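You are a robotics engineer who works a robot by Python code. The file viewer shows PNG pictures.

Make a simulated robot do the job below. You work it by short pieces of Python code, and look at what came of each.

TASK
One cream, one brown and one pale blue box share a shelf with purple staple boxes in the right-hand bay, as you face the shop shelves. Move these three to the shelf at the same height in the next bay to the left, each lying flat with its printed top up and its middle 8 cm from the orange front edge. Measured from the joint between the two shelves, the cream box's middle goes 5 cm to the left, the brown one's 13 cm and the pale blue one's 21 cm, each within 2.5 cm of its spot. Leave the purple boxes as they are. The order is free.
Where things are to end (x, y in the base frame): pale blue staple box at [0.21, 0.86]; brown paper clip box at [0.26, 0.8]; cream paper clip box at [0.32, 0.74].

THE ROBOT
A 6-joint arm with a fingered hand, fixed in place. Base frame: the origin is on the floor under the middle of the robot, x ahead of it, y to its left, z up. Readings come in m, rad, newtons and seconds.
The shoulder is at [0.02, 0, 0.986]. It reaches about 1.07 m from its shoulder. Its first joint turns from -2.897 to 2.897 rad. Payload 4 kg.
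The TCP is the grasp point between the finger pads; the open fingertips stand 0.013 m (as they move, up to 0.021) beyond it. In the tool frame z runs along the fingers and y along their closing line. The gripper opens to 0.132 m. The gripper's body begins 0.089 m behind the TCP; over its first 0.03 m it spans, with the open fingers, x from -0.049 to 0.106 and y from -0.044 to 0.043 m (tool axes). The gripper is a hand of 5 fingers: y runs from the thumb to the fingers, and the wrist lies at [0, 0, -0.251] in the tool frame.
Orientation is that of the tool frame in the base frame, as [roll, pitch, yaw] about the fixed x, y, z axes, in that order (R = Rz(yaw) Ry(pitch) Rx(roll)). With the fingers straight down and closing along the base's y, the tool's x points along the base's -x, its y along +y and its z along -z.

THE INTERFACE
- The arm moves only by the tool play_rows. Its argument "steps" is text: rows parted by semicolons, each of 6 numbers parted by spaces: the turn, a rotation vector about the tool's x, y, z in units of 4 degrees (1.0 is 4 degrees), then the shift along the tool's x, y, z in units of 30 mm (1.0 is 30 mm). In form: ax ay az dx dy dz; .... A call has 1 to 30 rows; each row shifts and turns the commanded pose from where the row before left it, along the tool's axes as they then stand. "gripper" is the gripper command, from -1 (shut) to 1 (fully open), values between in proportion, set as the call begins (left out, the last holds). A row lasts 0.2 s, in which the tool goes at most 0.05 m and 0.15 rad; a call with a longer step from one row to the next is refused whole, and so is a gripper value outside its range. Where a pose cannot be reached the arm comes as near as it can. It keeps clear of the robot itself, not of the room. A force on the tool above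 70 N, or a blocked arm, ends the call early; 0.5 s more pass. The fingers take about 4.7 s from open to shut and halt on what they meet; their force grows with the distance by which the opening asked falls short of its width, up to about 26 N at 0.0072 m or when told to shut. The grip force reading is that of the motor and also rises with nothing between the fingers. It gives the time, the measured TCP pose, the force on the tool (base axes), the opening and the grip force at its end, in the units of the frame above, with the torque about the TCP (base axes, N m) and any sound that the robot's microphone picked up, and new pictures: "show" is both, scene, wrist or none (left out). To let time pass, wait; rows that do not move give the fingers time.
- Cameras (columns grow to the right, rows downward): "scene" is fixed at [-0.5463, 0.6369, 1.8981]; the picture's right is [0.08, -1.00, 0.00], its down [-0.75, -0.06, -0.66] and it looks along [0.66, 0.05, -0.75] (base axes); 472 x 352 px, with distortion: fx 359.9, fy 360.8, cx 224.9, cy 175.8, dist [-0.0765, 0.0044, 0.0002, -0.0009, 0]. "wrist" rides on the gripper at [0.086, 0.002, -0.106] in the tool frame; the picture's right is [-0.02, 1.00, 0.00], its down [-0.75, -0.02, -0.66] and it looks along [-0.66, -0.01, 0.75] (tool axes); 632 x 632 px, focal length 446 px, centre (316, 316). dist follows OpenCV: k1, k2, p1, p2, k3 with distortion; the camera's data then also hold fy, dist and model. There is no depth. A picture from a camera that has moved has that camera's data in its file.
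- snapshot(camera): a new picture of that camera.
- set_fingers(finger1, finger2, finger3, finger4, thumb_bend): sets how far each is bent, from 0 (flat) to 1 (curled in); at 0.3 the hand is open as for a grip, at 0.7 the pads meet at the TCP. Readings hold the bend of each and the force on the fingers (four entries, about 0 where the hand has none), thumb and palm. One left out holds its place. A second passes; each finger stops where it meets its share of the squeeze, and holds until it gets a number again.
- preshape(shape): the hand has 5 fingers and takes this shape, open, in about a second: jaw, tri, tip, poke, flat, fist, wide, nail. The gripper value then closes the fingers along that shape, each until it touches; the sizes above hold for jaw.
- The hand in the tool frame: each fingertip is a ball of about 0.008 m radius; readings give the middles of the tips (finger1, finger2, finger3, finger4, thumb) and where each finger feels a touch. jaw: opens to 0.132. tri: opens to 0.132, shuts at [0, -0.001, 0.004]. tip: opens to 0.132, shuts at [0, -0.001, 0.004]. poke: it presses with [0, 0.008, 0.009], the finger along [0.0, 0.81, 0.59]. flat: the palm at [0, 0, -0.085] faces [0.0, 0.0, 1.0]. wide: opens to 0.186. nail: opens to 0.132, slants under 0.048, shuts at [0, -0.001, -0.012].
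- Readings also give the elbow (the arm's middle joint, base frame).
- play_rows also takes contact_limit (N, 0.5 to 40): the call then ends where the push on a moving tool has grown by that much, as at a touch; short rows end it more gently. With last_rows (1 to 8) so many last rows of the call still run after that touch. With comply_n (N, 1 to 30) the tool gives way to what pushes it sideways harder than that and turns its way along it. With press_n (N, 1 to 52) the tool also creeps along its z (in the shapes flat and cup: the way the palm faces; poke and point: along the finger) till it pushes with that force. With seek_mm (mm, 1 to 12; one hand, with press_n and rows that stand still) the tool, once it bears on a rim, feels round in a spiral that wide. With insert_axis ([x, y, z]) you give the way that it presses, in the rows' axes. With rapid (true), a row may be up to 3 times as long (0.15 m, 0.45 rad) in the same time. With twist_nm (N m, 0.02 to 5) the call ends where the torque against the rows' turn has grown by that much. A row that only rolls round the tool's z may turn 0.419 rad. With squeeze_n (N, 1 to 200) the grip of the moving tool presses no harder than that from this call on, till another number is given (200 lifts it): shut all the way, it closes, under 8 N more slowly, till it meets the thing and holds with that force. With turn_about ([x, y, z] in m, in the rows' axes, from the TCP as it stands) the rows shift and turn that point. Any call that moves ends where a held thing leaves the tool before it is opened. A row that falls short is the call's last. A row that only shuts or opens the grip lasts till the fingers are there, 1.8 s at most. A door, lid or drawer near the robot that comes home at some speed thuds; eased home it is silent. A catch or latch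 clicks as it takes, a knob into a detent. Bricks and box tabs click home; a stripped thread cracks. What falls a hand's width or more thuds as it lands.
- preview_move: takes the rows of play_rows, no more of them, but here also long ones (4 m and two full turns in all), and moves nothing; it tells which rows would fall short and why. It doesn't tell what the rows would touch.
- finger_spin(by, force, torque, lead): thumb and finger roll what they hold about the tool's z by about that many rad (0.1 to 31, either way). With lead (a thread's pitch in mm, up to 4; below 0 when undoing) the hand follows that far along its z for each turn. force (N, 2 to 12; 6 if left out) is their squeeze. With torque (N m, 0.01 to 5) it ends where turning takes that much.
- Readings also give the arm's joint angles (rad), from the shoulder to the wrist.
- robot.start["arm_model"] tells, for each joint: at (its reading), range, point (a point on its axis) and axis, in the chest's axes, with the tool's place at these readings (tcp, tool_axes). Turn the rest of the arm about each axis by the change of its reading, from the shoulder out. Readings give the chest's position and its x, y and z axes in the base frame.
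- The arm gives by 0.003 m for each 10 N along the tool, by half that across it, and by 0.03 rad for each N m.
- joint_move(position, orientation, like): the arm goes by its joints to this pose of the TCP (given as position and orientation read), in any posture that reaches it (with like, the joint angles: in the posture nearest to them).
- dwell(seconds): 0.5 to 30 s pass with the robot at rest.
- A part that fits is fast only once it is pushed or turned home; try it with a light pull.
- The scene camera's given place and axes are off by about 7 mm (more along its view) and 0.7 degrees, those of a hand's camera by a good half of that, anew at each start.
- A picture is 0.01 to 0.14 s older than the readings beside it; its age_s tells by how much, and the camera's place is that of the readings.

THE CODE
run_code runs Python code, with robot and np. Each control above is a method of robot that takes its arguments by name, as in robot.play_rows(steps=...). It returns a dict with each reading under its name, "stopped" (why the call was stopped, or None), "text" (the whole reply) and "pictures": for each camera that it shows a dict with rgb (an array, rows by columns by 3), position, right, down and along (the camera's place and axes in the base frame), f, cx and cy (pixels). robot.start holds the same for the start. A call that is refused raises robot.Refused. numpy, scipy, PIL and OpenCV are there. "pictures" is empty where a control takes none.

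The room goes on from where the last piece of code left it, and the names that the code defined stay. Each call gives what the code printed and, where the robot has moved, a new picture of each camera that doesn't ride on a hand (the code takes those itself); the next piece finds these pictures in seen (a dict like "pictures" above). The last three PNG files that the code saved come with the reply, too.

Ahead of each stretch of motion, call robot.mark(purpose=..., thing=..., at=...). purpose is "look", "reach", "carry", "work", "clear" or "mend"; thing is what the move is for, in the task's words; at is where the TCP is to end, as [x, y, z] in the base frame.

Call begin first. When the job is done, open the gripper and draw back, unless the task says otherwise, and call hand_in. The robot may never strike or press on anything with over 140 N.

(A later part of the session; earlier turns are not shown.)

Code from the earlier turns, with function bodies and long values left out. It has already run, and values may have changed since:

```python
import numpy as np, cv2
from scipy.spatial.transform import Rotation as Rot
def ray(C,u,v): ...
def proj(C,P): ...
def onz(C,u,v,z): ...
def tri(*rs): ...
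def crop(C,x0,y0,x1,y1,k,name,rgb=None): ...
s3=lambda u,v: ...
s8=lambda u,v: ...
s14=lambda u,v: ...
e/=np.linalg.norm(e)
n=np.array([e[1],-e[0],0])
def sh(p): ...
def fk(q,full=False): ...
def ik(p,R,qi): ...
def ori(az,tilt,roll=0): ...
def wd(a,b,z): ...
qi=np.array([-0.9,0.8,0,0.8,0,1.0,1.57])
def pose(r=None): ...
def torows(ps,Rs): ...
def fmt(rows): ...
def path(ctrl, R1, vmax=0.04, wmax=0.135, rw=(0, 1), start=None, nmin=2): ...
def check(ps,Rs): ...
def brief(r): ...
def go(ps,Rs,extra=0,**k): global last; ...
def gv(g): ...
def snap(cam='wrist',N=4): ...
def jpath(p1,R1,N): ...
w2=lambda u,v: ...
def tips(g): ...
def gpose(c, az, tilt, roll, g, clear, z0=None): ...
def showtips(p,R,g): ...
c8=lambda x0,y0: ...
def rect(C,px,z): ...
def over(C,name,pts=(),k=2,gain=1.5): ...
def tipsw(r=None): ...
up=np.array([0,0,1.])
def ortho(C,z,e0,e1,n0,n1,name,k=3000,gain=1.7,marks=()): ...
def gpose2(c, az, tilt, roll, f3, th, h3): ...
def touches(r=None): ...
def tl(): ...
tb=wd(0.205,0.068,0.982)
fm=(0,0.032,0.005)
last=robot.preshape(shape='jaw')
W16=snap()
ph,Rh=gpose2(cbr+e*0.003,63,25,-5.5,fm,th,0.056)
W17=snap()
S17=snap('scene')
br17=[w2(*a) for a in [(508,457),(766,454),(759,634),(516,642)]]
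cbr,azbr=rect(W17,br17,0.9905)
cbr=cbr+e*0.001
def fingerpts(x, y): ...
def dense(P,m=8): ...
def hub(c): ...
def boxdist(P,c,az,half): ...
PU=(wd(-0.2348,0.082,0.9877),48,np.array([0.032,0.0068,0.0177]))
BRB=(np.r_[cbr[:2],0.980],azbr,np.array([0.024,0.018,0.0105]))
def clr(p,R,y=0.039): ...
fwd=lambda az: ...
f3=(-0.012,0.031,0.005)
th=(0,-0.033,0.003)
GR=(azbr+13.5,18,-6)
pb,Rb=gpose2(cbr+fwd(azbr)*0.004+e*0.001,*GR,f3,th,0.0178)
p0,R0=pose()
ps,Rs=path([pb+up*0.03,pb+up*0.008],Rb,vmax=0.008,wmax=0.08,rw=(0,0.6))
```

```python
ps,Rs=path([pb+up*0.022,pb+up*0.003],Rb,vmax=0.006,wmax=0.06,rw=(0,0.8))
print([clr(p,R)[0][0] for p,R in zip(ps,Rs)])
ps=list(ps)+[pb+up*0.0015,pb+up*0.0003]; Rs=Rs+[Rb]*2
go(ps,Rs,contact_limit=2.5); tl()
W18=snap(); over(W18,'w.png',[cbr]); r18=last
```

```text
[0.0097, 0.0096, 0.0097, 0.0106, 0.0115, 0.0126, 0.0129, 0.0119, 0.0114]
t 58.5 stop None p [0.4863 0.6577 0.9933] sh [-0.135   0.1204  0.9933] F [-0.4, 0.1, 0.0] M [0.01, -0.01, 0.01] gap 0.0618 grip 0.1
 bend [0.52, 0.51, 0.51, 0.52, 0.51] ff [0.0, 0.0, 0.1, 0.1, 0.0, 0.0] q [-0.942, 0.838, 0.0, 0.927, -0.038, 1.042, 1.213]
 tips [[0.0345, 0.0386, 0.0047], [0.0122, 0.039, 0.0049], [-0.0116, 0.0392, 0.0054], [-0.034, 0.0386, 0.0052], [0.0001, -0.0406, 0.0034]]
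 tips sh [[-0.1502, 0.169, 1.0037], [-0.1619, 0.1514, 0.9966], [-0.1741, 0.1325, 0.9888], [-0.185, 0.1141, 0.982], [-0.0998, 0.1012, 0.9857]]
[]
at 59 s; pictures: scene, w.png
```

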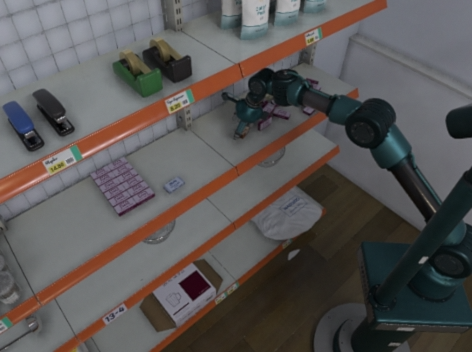

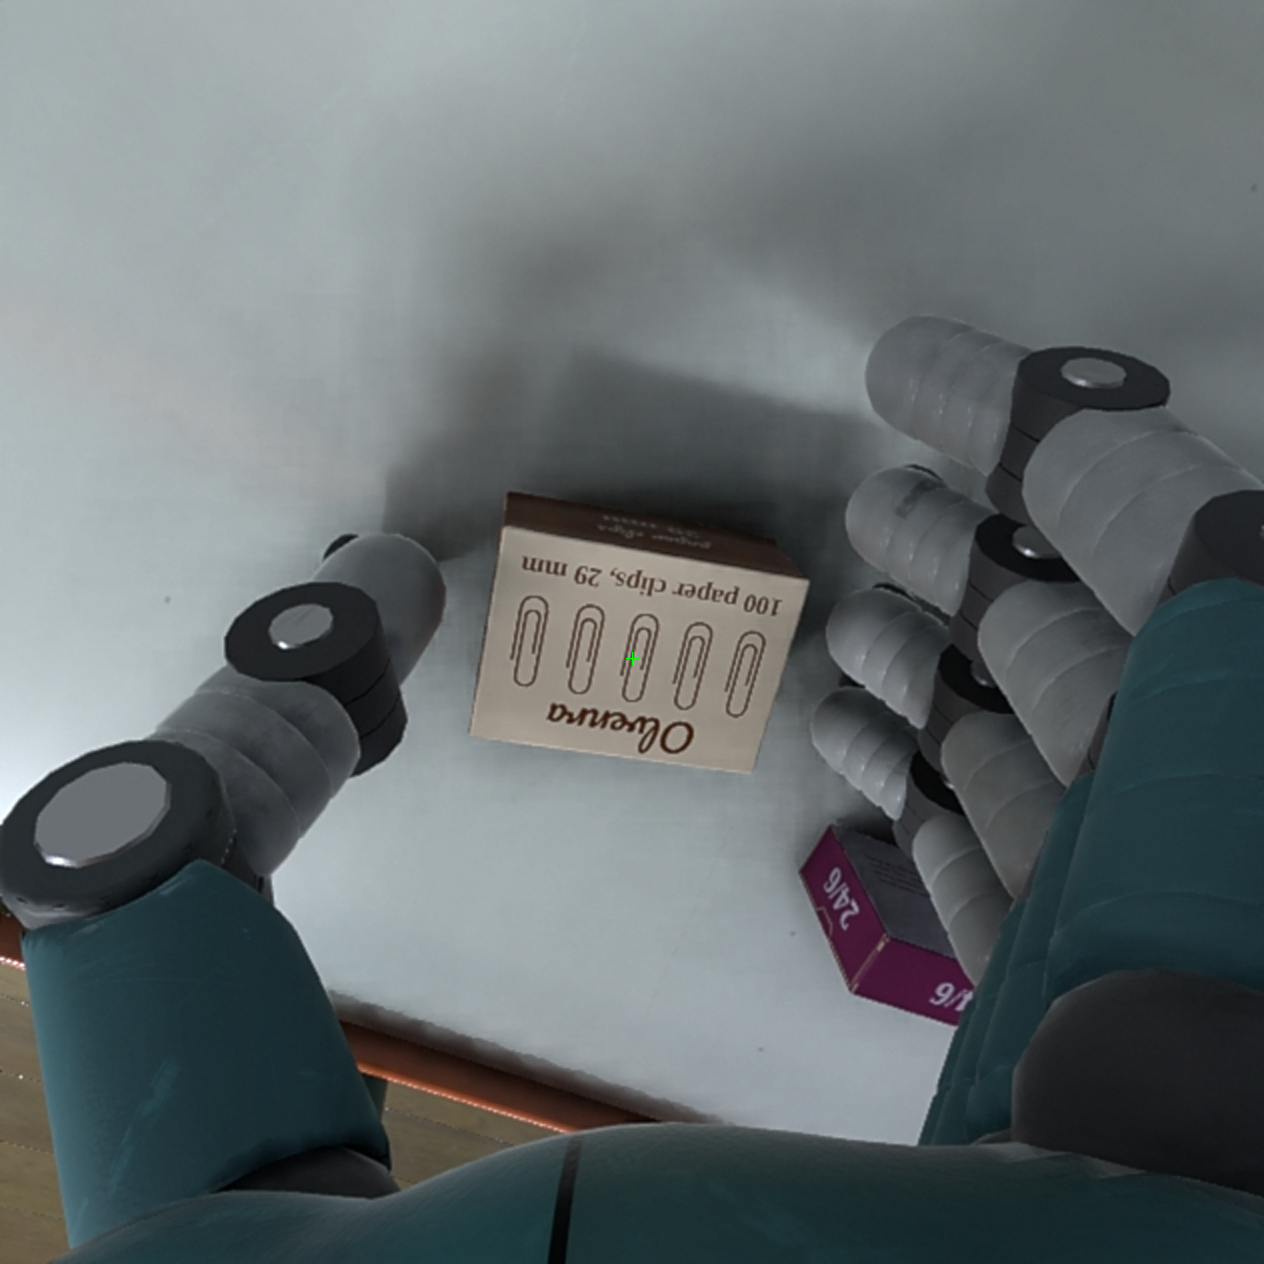

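```python
p0,R0=pose()
go([p0,p0-n*0.0018-e*0.001-up*0.0006],[R0,R0],extra=1,gripper=gv(0.042)); tl()
W19=snap(); over(W19,'w.png',[cbr]); r19=last
```

```text
t 59.4 stop None p [0.4858 0.654  0.9925] sh [-0.1372  0.1174  0.9925] F [-0.4, 0.2, -0.1] M [-0.03, -0.04, 0.03] gap 0.045 grip 9.2
 bend [0.57, 0.56, 0.56, 0.56, 0.56] ff [0.0, 0.0, 0.6, 0.6, 0.7, 0.0] q [-0.942, 0.831, 0.0, 0.942, -0.038, 1.033, 1.211]
 tips [[0.0343, 0.0307, 0.0046], [0.0119, 0.0297, 0.0063], [-0.0116, 0.0311, 0.0058], [-0.0345, 0.0315, 0.0052], [0.0004, -0.0341, 0.0027]]
 tips sh [[-0.1458, 0.1619, 1.0021], [-0.1562, 0.1439, 0.9935], [-0.1694, 0.1256, 0.9868], [-0.1815, 0.1072, 0.9804], [-0.1076, 0.1015, 0.9863]]
['touch: [-, -, [-0.0106, 0.0234, 0.0049], [-0.0392, 0.0311, 0.0146], [-0.0019, -0.0254, 0.0045]]']
at 59 s; pictures: scene, w.png
```

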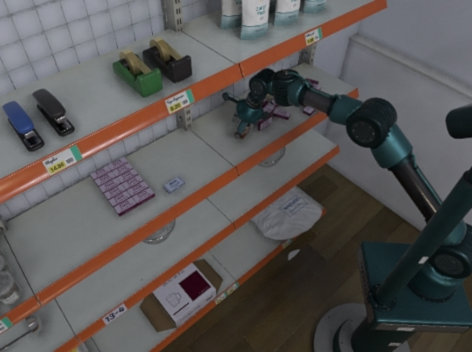

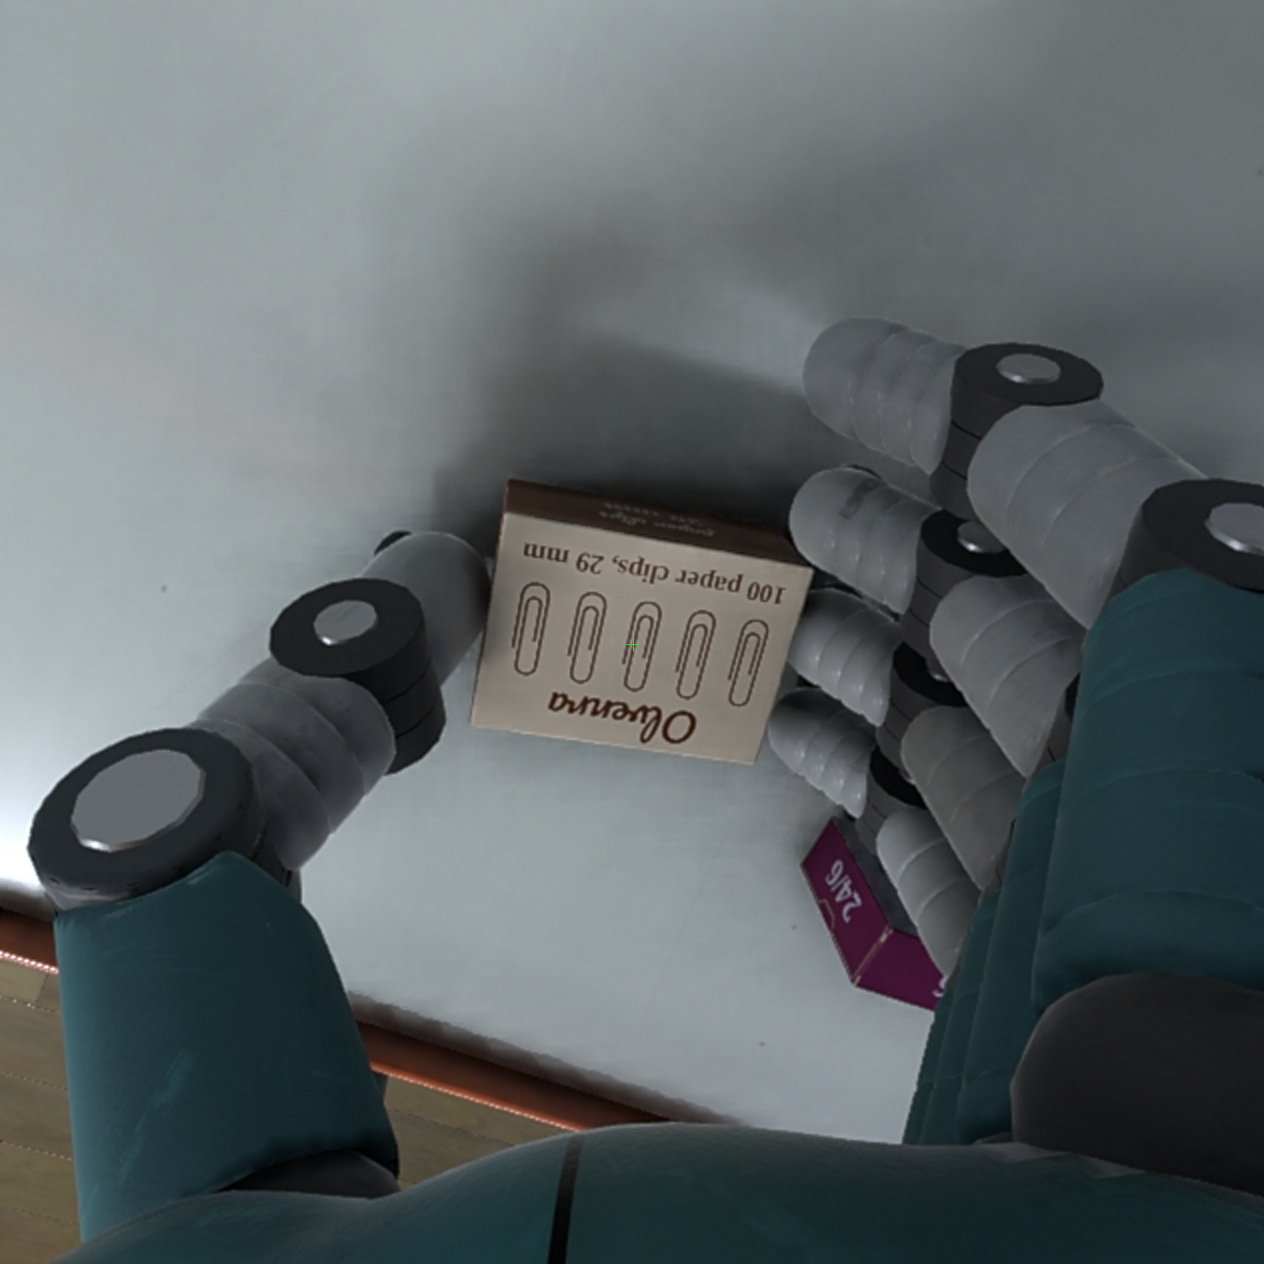

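```python
p0,R0=pose()
go([p0,p0+up*0.0006],[R0,R0],extra=3); tl()
W19=snap(); over(W19,'w.png',[cbr]); r19=last
```

```text
t 60.8 stop None p [0.485  0.6542 0.9928] sh [-0.1365  0.117   0.9928] F [-0.1, -0.4, -0.2] M [-0.01, 0.0, 0.01] gap 0.043 grip 3.6
 bend [0.58, 0.58, 0.56, 0.58, 0.57] ff [0.1, 0.1, 2.5, 0.0, 2.5, 0.0] q [-0.942, 0.829, 0.0, 0.946, -0.038, 1.031, 1.213]
 tips [[0.0344, 0.0274, 0.005], [0.0117, 0.0275, 0.005], [-0.0118, 0.0307, 0.0047], [-0.0353, 0.028, 0.0051], [0.0002, -0.0305, 0.0034]]
 tips sh [[-0.1422, 0.16, 1.0017], [-0.1538, 0.1418, 0.9947], [-0.1685, 0.1244, 0.988], [-0.1781, 0.1043, 0.9801], [-0.11, 0.103, 0.9864]]
['mean force: [-0.27, -0.07, 0.23]', 'touch: [-, -, [-0.0102, 0.025, 0.0054], -, [-0.0023, -0.0235, 0.0027]]']
at 61 s; pictures: scene, w.png
```

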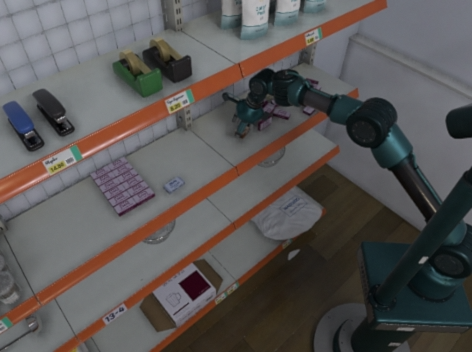

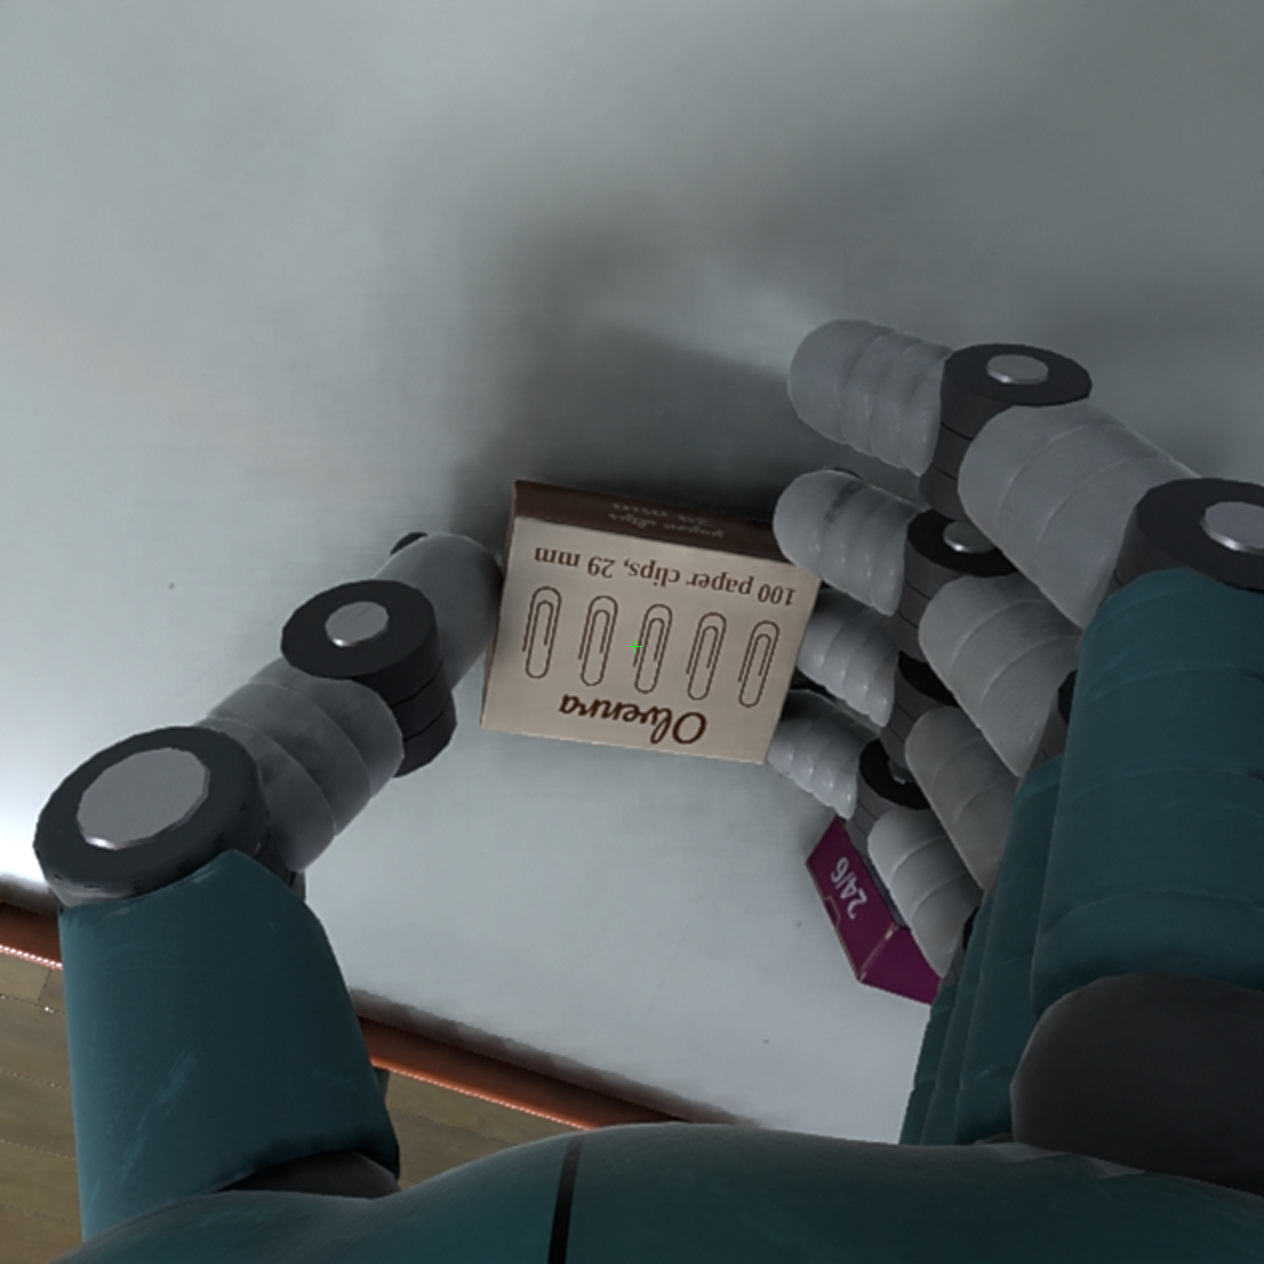

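```python
br19=[w2(*a) for a in [(513,516),(822,567),(764,763),(481,729)]]
cbr,azbr=rect(W19,br19,0.9905); cbr=cbr+e*0.001
pg,Rg=pose(); boxT=Rg.T@(cbr-pg); tbr=wd(0.1195,0.065,0.9905)
for da in [-6,-4,-2,0]:
    Rp=Rot.from_euler('z',da,degrees=True).as_matrix()@Rg; pp=tbr-Rp@boxT; print(da,ik(pp+up*0.008,Rp,qi))
Rp=Rot.from_euler('z',-2,degrees=True).as_matrix()@Rg; pp=tbr-Rp@boxT
ps,Rs=path([pp+up*0.007],Rp,vmax=0.022,start=(pg+up*0.008,Rg))
ps=[pg,pg,pg+up*0.001,pg+up*0.004]+list(ps); Rs=[Rg]*4+Rs
t=robot.preview_move(steps=fmt(torows(ps,Rs)))['text']; print(t,len(ps))
assert t.startswith('every row')
robot.mark(purpose='carry',thing='brown paper clip box',at=pp.round(3).tolist())
go(ps,Rs,gripper=gv(0.039)); tl()
W20=snap(); over(W20,'w.png',[tbr]); r20=last
```

```text
c [0.4858 0.6449 0.9905] sh [-0.1437  0.111   0.9905] sides [0.0485 0.0358 0.0482 0.036 ] az 63.2
-6 (array([-1.3677,  1.0671,  0.    ,  0.429 ,  0.5473,  1.2928,  1.1518]), np.float64(0.006092561435764865))
-4 (array([-1.3631,  1.0702,  0.    ,  0.4202,  0.5243,  1.302 ,  1.1359]), np.float64(0.00416474715246794))
-2 (array([-1.3584,  1.0735,  0.    ,  0.4107,  0.5   ,  1.3118,  1.1211]), np.float64(0.002284015773190501))
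0 (array([-1.3534,  1.0773,  0.    ,  0.4004,  0.4744,  1.3221,  1.1075]), np.float64(0.0004519303781476774))
would fall short: row 19 (row 19: the arm is stretched; short by 0.005 m and 0.0 rad; another posture of the arm reaches the last pose)
fingertips at the last pose, as now bent (base frame): [[0.302, 0.831, 1.009], [0.297, 0.81, 1.002], [0.294, 0.787, 0.995], [0.286, 0.766, 0.987], [0.237, 0.814, 0.994]] 20
Traceback (most recent call last):
  File "code42", line 11, in <module>
    assert t.startswith('every row')
           ~~~~~~~~~~~~^^^^^^^^^^^^^
AssertionError
at 61 s; pictures: scene
```

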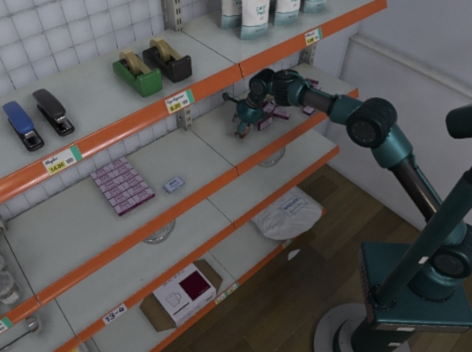

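```python
Rp=ori(GR[0],20,-6)@ori(*GR).T@Rg; pp=tbr-Rp@boxT; print(ik(pp+up*0.008,Rp,qi))
ps,Rs=path([pp+up*0.007],Rp,vmax=0.022,start=(pg+up*0.008,Rg))
ps=[pg,pg,pg+up*0.001,pg+up*0.004]+list(ps); Rs=[Rg]*4+Rs
t=robot.preview_move(steps=fmt(torows(ps,Rs)))['text']; print(t,len(ps))
assert t.startswith('every row')
robot.mark(purpose='carry',thing='brown paper clip box',at=pp.round(3).tolist())
go(ps,Rs,gripper=gv(0.039)); tl()
W20=snap(); over(W20,'w.png',[tbr]); r20=last
```

```text
(array([-1.3333,  0.9796,  0.    ,  0.6203,  0.279 ,  1.1766,  1.288 ]), np.float64(3.0003290806628212e-09))
every row is in reach
fingertips at the last pose, as now bent (base frame): [[0.3, 0.832, 1.01], [0.296, 0.811, 1.003], [0.294, 0.788, 0.995], [0.287, 0.767, 0.986], [0.236, 0.813, 0.994]] 20
t 65.1 stop None p [0.2646 0.8038 1.0004] sh [0.1254 0.0684 1.0004] F [0.0, 0.0, 0.2] M [0.02, 0.03, 0.0] gap 0.0403 grip 5.4
 bend [0.59, 0.59, 0.56, 0.59, 0.58] ff [0.0, 0.5, 4.2, 0.6, 5.0, 0.1] q [-1.332, 0.965, 0.0, 0.649, 0.258, 1.161, 1.304]
 tips [[0.035, 0.0263, 0.0047], [0.0124, 0.0263, 0.0051], [-0.0114, 0.0312, 0.0063], [-0.0351, 0.0259, 0.0053], [0.0002, -0.0305, 0.0034]]
 tips sh [[0.1211, 0.111, 1.0108], [0.1097, 0.0933, 1.0027], [0.0935, 0.0774, 0.9939], [0.0858, 0.0557, 0.9861], [0.1519, 0.0543, 0.9941]]
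['touch: [-, [0.004, 0.0243, 0.0045], [-0.0097, 0.0267, 0.0047], [-0.0326, 0.0188, 0.0041], [-0.0019, -0.0231, 0.0026]]']
at 65 s; pictures: scene, w.png
```

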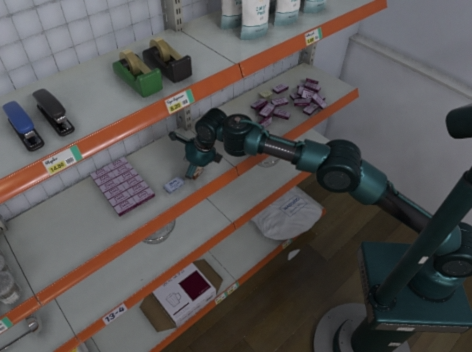

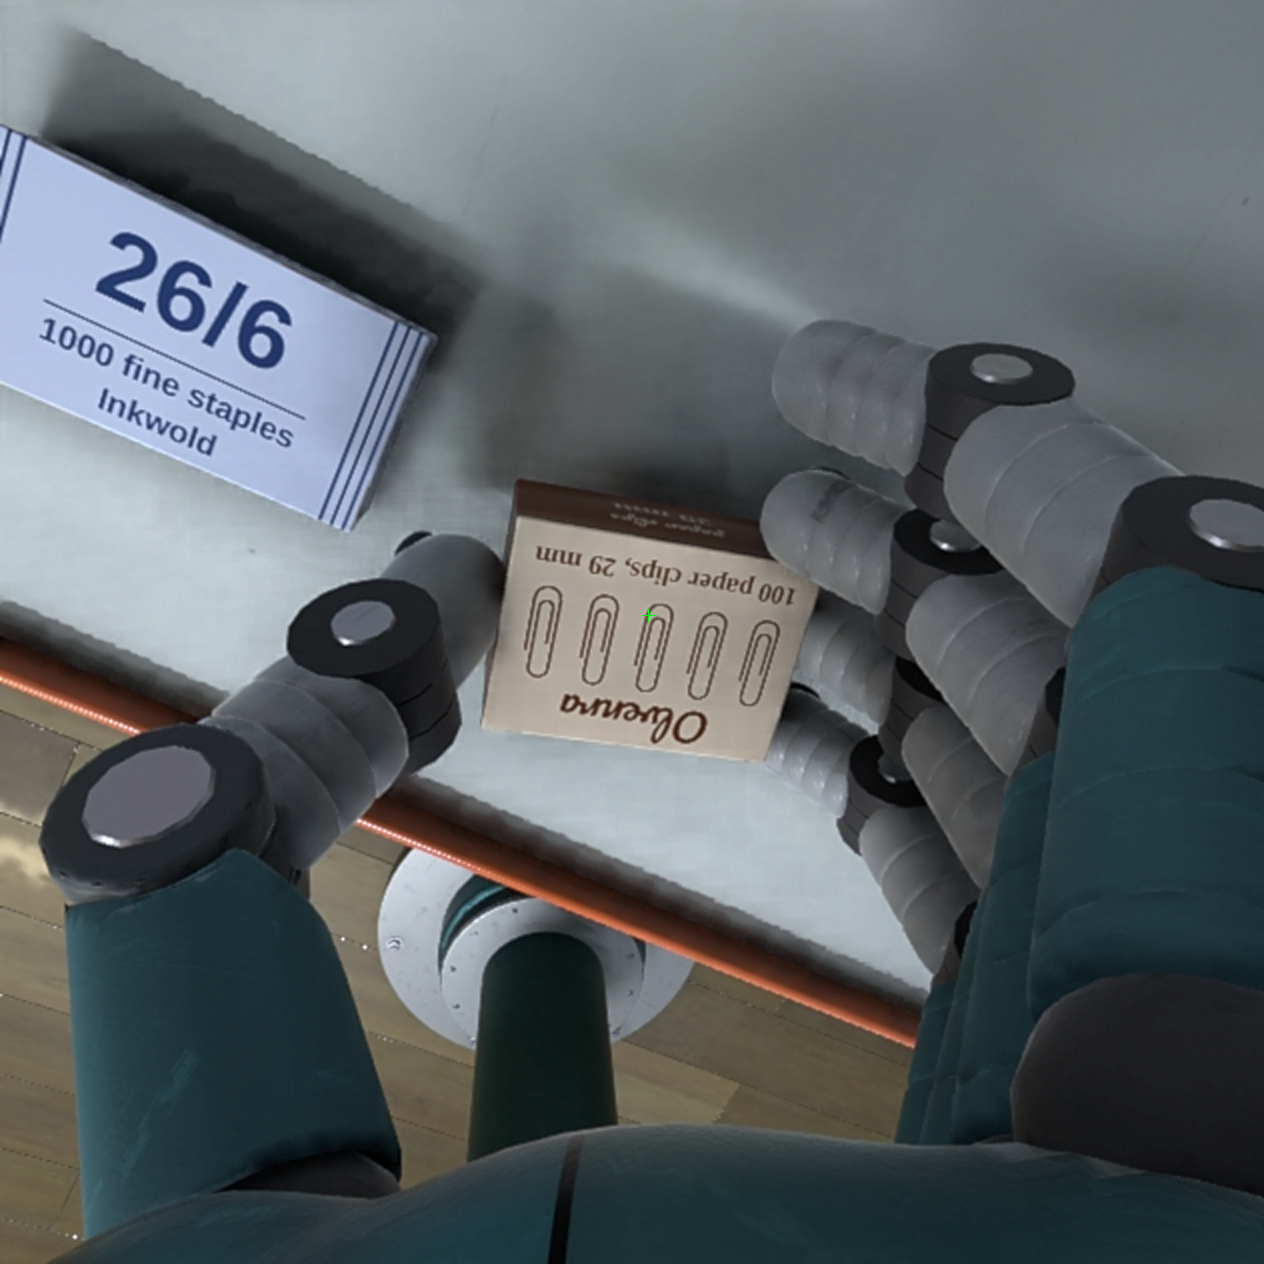

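```python
print(sh(onz(W20,*w2(347,531),0.982)))
p0,R0=pose(); print(sh(p0+R0@boxT))
go([p0,p0-up*0.003+n*0.0015-e*0.0005,p0-up*0.005+n*0.002-e*0.001,p0-up*0.0063+n*0.002-e*0.001],[R0]*4,contact_limit=2.5); tl()
p0,R0=pose()
robot.mark(purpose='clear',thing='brown paper clip box',at=(p0+up*0.045-n*0.018).round(3).tolist())
go([p0,p0],[R0,R0],gripper=gv(0.056)); tl()
W21=snap(); over(W21,'w.png',[tbr])
```

```text
[0.1687 0.0525 0.982 ]
[0.1192 0.0625 0.9978]
t 66.0 stop None p [0.268  0.8039 0.9933] sh [0.123  0.0708 0.9933] F [-0.3, -0.7, 0.1] M [-0.02, 0.01, -0.02] gap 0.0403 grip 5.2
 bend [0.59, 0.59, 0.56, 0.59, 0.58] ff [0.1, 0.4, 4.2, 0.6, 5.0, 0.1] q [-1.326, 0.969, 0.0, 0.66, 0.243, 1.147, 1.314]
 tips [[0.035, 0.0263, 0.0047], [0.0124, 0.0263, 0.0051], [-0.0114, 0.0312, 0.0063], [-0.0351, 0.0259, 0.0053], [0.0002, -0.0305, 0.0034]]
 tips sh [[0.1187, 0.1134, 1.0037], [0.1073, 0.0957, 0.9956], [0.0911, 0.0798, 0.9868], [0.0835, 0.058, 0.979], [0.1496, 0.0568, 0.987]]
['touch: [-, [0.0043, 0.0237, 0.004], [-0.0101, 0.0257, 0.0054], [-0.0331, 0.0189, 0.0049], [-0.0022, -0.0226, 0.0033]]']
t 67.4 stop None p [0.2679 0.8039 0.9933] sh [0.1231 0.0708 0.9933] F [0.2, -0.5, 0.3] M [0.01, 0.0, -0.04] gap 0.0553 grip 0.0
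 bend [0.53, 0.53, 0.53, 0.53, 0.53] ff [0.1, 0.0, 0.1, 0.1, 0.0, 0.0] q [-1.326, 0.969, 0.0, 0.661, 0.243, 1.147, 1.314]
 tips [[0.0354, 0.0351, 0.0046], [0.0127, 0.0347, 0.0049], [-0.0121, 0.0367, 0.0048], [-0.0349, 0.035, 0.0046], [-0.0002, -0.0381, 0.0031]]
 tips sh [[0.1115, 0.1181, 1.0048], [0.1003, 0.1001, 0.9967], [0.086, 0.0815, 0.9885], [0.0758, 0.0626, 0.9807], [0.1559, 0.0524, 0.9864]]
['mean force: [0.08, -0.08, -0.04]']
at 67 s; pictures: scene, w.png
```

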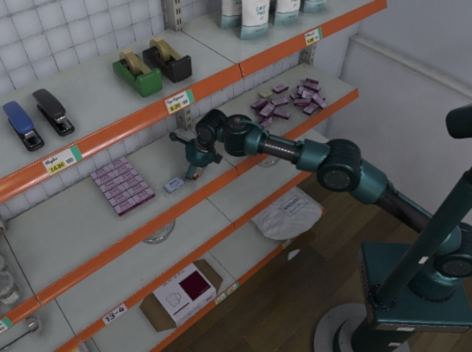

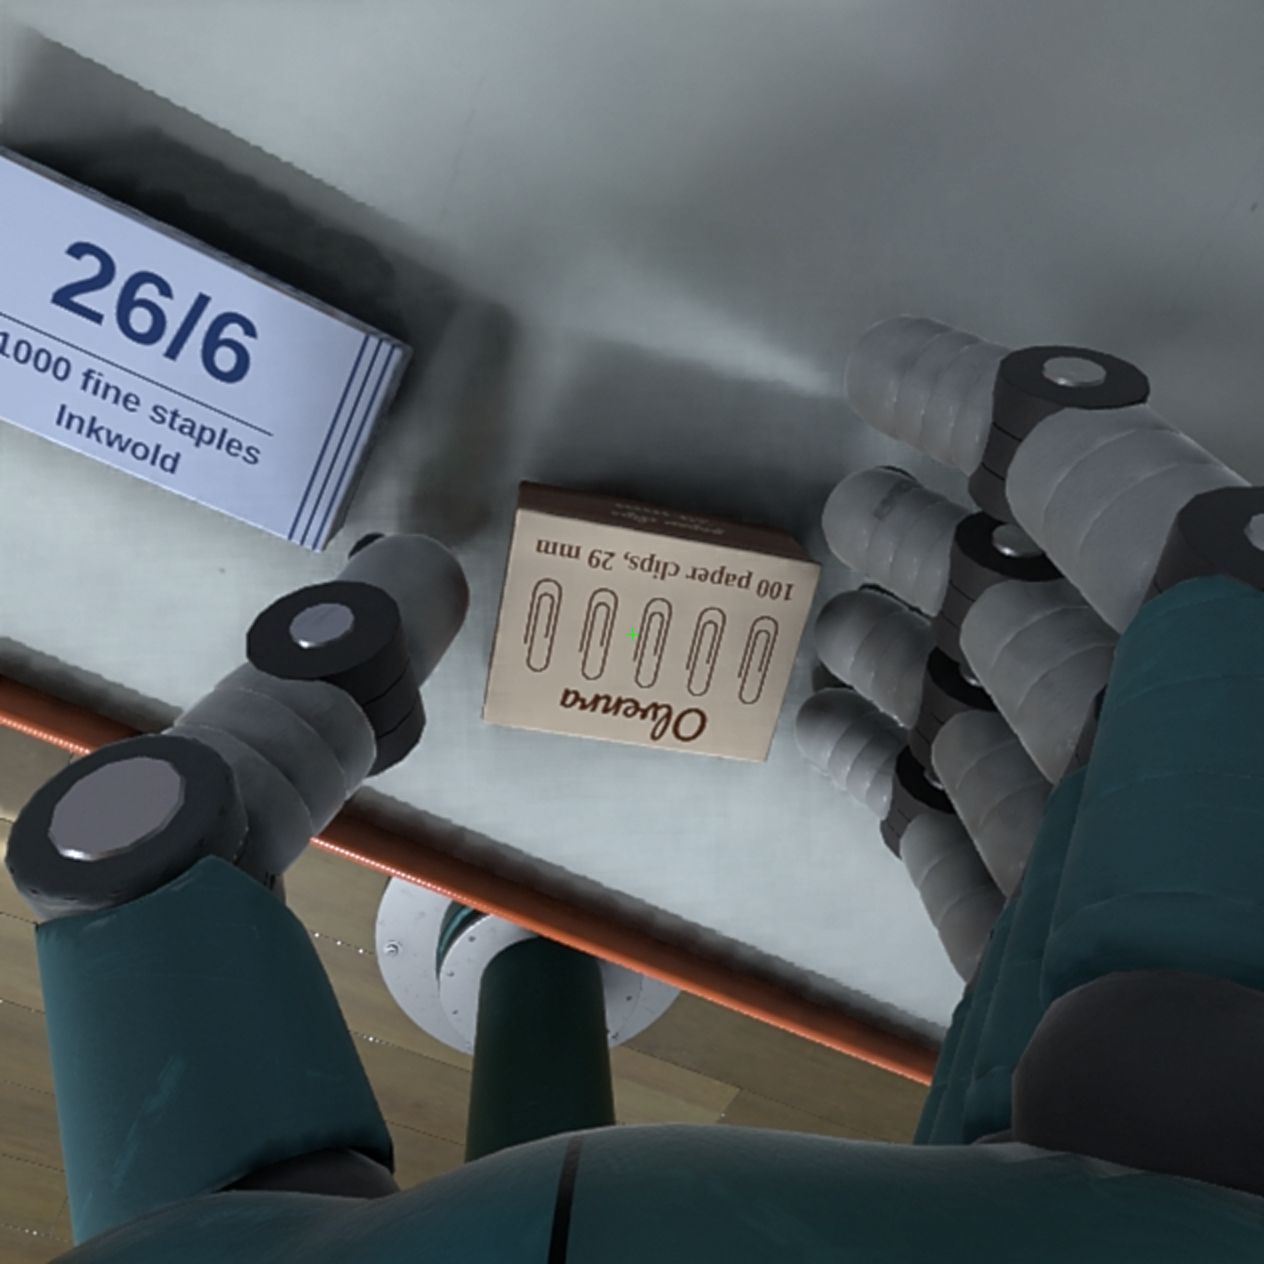

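```python
p0,R0=pose(); f=fwd(62.5)
ps,Rs=path([p0+up*0.028-f*0.008-e*0.0015,p0+up*0.048-f*0.016-e*0.008],ori(73,26,-5.5),vmax=0.016,rw=(0.2,1))
t=robot.preview_move(steps=fmt(torows(ps,Rs)))['text']; print(t); assert t.startswith('every row')
go(ps,Rs)
ccr=wd(-0.375,0.216,0.99)
robot.mark(purpose='reach',thing='cream paper clip box',at=ccr.round(3).tolist())
last=robot.preshape(shape='tip'); brief(last)
W22=snap(); over(W22,'w0.png',[tb,tbr])
p0,R0=pose(); ph=wd(-0.345,0.15,1.055)
ps,Rs=path([p0-e*0.14+up*0.014,ph+e*0.12-n*0.06+up*0.003,ph],ori(47,39,-5),vmax=0.035,rw=(0,0.75))
check(ps,Rs)
```

```text
every row is in reach
fingertips at the last pose, as now bent (base frame): [[0.309, 0.808, 1.056], [0.303, 0.788, 1.046], [0.298, 0.767, 1.036], [0.292, 0.747, 1.026], [0.23, 0.798, 1.035]]
t 69.0 stop None p [0.2657 0.7867 1.0416] sh [0.1126 0.057  1.0416] F [-0.3, 0.6, -0.4] M [-0.01, 0.01, 0.02] gap 0.0553 grip 0.0
 bend [0.53, 0.53, 0.53, 0.53, 0.53] ff [0.0, 0.0, 0.0, 0.1, 0.1, 0.0] q [-1.321, 0.806, 0.0, 0.888, 0.199, 0.99, 1.401]
 tips [[0.035, 0.0364, 0.0056], [0.0127, 0.0347, 0.0049], [-0.0121, 0.0367, 0.0048], [-0.0348, 0.0358, 0.0051], [-0.0002, -0.0381, 0.0031]]
 tips sh [[0.0973, 0.1034, 1.0554], [0.0885, 0.085, 1.0462], [0.0753, 0.0667, 1.0357], [0.0658, 0.0488, 1.0256], [0.1464, 0.0405, 1.0349]]
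t 69.9 stop None p [0.2654 0.7867 1.0421] sh [0.1128 0.0568 1.0421] F [0.1, 0.8, 0.1] M [0.02, -0.02, 0.02] gap 0.1313 grip 0.1
 bend [0.08, 0.3, 0.3, 0.07, 0.32] ff [0.1, 0.1, 0.0, 0.1, 0.1, 0.0] q [-1.321, 0.806, 0.0, 0.888, 0.201, 0.991, 1.4]
 tips [[0.0353, 0.0964, -0.0071], [0.0117, 0.0736, 0.0065], [-0.0122, 0.0732, 0.0049], [-0.0355, 0.0969, -0.0078], [0.0007, -0.0703, 0.0047]]
 tips sh [[0.0433, 0.126, 1.0733], [0.0542, 0.1029, 1.0486], [0.0434, 0.0835, 1.0396], [0.0103, 0.071, 1.0433], [0.1755, 0.0266, 1.0313]]
[0.113 0.057 1.042] wr [ 0.081 -0.05   1.267] j5 [ 0.054 -0.129  1.277] el [-0.09 -0.37  1.27] [-1.32  0.81  0.    0.88  0.2   0.99  1.4 ] 0.0
[0.105 0.057 1.043] wr [ 0.074 -0.052  1.267] j5 [ 0.047 -0.131  1.279] el [-0.09 -0.37  1.28] [-1.31  0.79  0.    0.92  0.2   0.97  1.41] 0.0
[0.083 0.057 1.045] wr [ 0.054 -0.056  1.268] j5 [ 0.029 -0.135  1.282] el [-0.1  -0.38  1.29] [-1.29  0.75  0.    1.    0.19  0.92  1.42] 0.0
[0.049 0.059 1.047] wr [ 0.024 -0.06   1.267] j5 [ 0.002 -0.139  1.286] el [-0.12 -0.39  1.31] [-1.25  0.7   0.    1.1   0.19  0.85  1.44] 0.0
[0.015 0.061 1.05 ] wr [-0.007 -0.063  1.267] j5 [-0.026 -0.142  1.288] el [-0.14 -0.39  1.32] [-1.21  0.66  0.    1.18  0.18  0.79  1.45] 0.0
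[-0.019  0.065  1.051] wr [-0.037 -0.065  1.266] j5 [-0.053 -0.144  1.29 ] el [-0.15 -0.4   1.33] [-1.17  0.63  0.    1.24  0.17  0.73  1.46] 0.0
[-0.053  0.069  1.053] wr [-0.067 -0.066  1.264] j5 [-0.08  -0.144  1.291] el [-0.17 -0.4   1.34] [-1.13  0.6   0.    1.29  0.16  0.69  1.47] 0.0
[-0.087  0.074  1.054] wr [-0.097 -0.065  1.263] j5 [-0.107 -0.144  1.29 ] el [-0.18 -0.4   1.34] [-1.08  0.58  0.    1.33  0.15  0.65  1.47] 0.0
[-0.121  0.08   1.055] wr [-0.126 -0.064  1.261] j5 [-0.133 -0.142  1.29 ] el [-0.2  -0.4   1.35] [-1.04  0.57  0.    1.36  0.14  0.61  1.48] 0.0
[-0.154  0.087  1.056] wr [-0.155 -0.061  1.258] j5 [-0.159 -0.139  1.288] el [-0.21 -0.4   1.35] [-0.99  0.56  0.    1.38  0.13  0.58  1.48] 0.0
[-0.188  0.095  1.056] wr [-0.184 -0.057  1.256] j5 [-0.185 -0.136  1.286] el [-0.22 -0.4   1.35] [-0.94  0.56  0.    1.38  0.12  0.55  1.49] 0.0
[-0.221  0.104  1.056] wr [-0.212 -0.052  1.253] j5 [-0.21  -0.131  1.284] el [-0.24 -0.4   1.35] [-0.89  0.57  0.    1.38  0.11  0.52  1.49] 0.0
[-0.254  0.114  1.056] wr [-0.241 -0.045  1.251] j5 [-0.237 -0.123  1.281] el [-0.25 -0.39  1.34] [-0.84  0.58  0.    1.36  0.09  0.51  1.49] 0.0
[-0.286  0.125  1.056] wr [-0.274 -0.034  1.251] j5 [-0.269 -0.113  1.28 ] el [-0.27 -0.38  1.34] [-0.79  0.61  0.    1.32  0.05  0.53  1.46] 0.0
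[-0.318  0.137  1.056] wr [-0.305 -0.021  1.25 ] j5 [-0.299 -0.101  1.277] el [-0.28 -0.37  1.33] [-0.73  0.64  0.    1.26  0.01  0.56  1.44] 0.0
[-0.338  0.146  1.055] wr [-0.325 -0.012  1.25 ] j5 [-0.319 -0.092  1.275] el [-0.29 -0.36  1.32] [-0.7   0.67  0.    1.21 -0.01  0.58  1.43] 0.0
[-0.345  0.15   1.055] wr [-0.333 -0.009  1.25 ] j5 [-0.326 -0.089  1.274] el [-0.3  -0.36  1.31] [-0.69  0.68  0.    1.19 -0.02  0.59  1.42] 0.0
at 70 s; pictures: scene, w0.png
```

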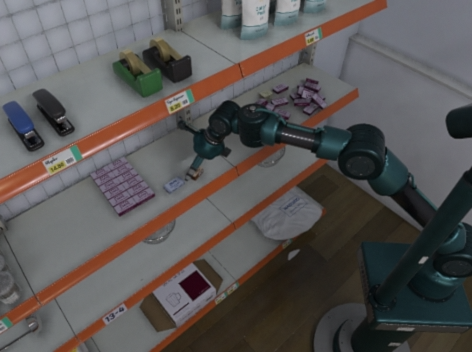

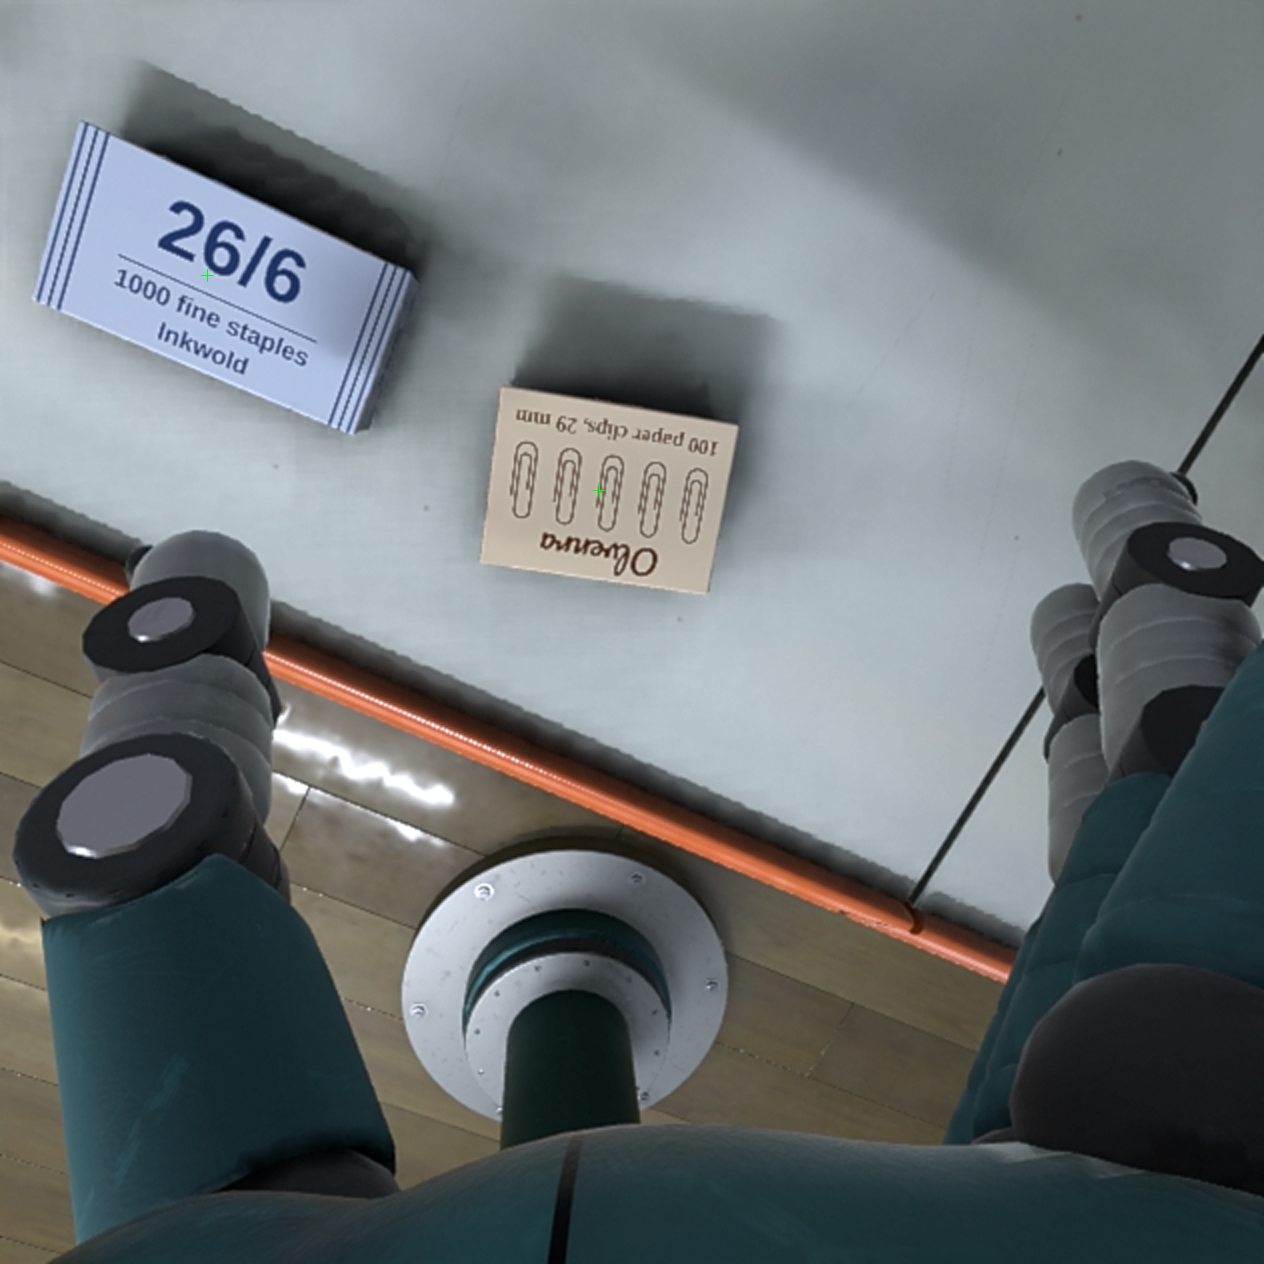

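```python
go(ps,Rs,gripper=gv(0.061))
W23=snap(); over(W23,'w.png',[ccr],gain=1.8); r23=last
```

```text
t 73.5 stop None p [0.6561 0.5279 1.055 ] sh [-0.347   0.1475  1.055 ] F [-0.4, -0.8, -0.8] M [-0.01, 0.04, 0.0] gap 0.0611 grip 0.0
 bend [0.01, 0.52, 0.52, 0.03, 0.51] ff [0.0, 0.0, 0.0, 0.0, 0.1, 0.0] q [-0.682, 0.67, 0.0, 1.203, -0.026, 0.583, 1.424]
 tips [[0.0348, 0.103, -0.0126], [0.0122, 0.0374, 0.0056], [-0.0108, 0.0385, 0.0049], [-0.035, 0.0993, -0.0097], [-0.0005, -0.0415, 0.0032]]
 tips sh [[-0.4462, 0.1697, 1.0954], [-0.3835, 0.1617, 1.0615], [-0.3864, 0.1434, 1.0477], [-0.4481, 0.1173, 1.0491], [-0.3058, 0.1479, 1.0486]]
at 74 s; pictures: scene, w.png
```

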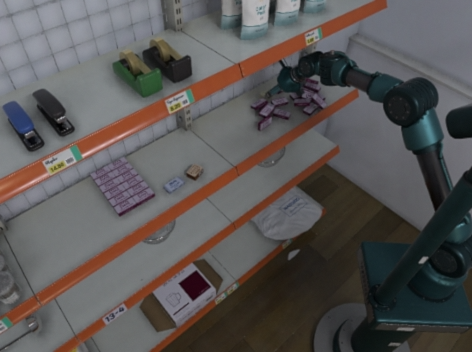

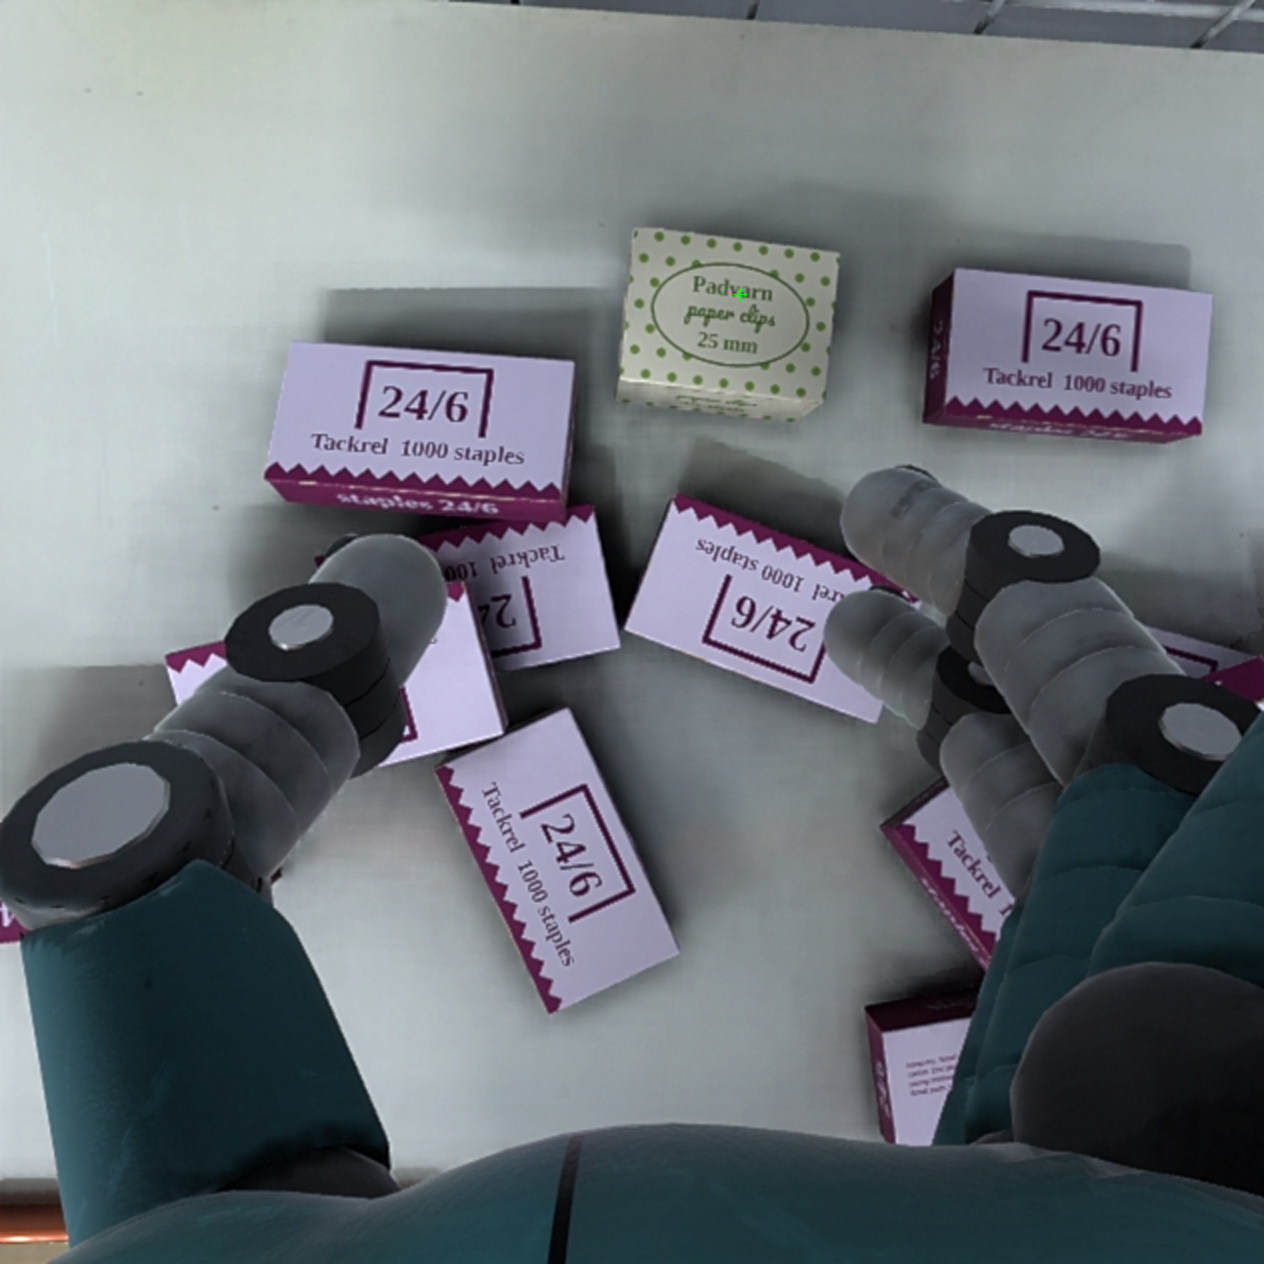

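```python
g=np.clip(W23['rgb']*1.9,0,255).astype(np.uint8)
crop(W23,290,100,440,225,8,'a.png',g)
crop(W23,120,160,320,290,7,'b.png',g)
crop(W23,450,120,632,370,5,'c.png',g)
print(sh(W23['position']))
```

```text
[-0.3378  0.1472  1.1894]
at 74 s; pictures: a.png, b.png, c.png
```

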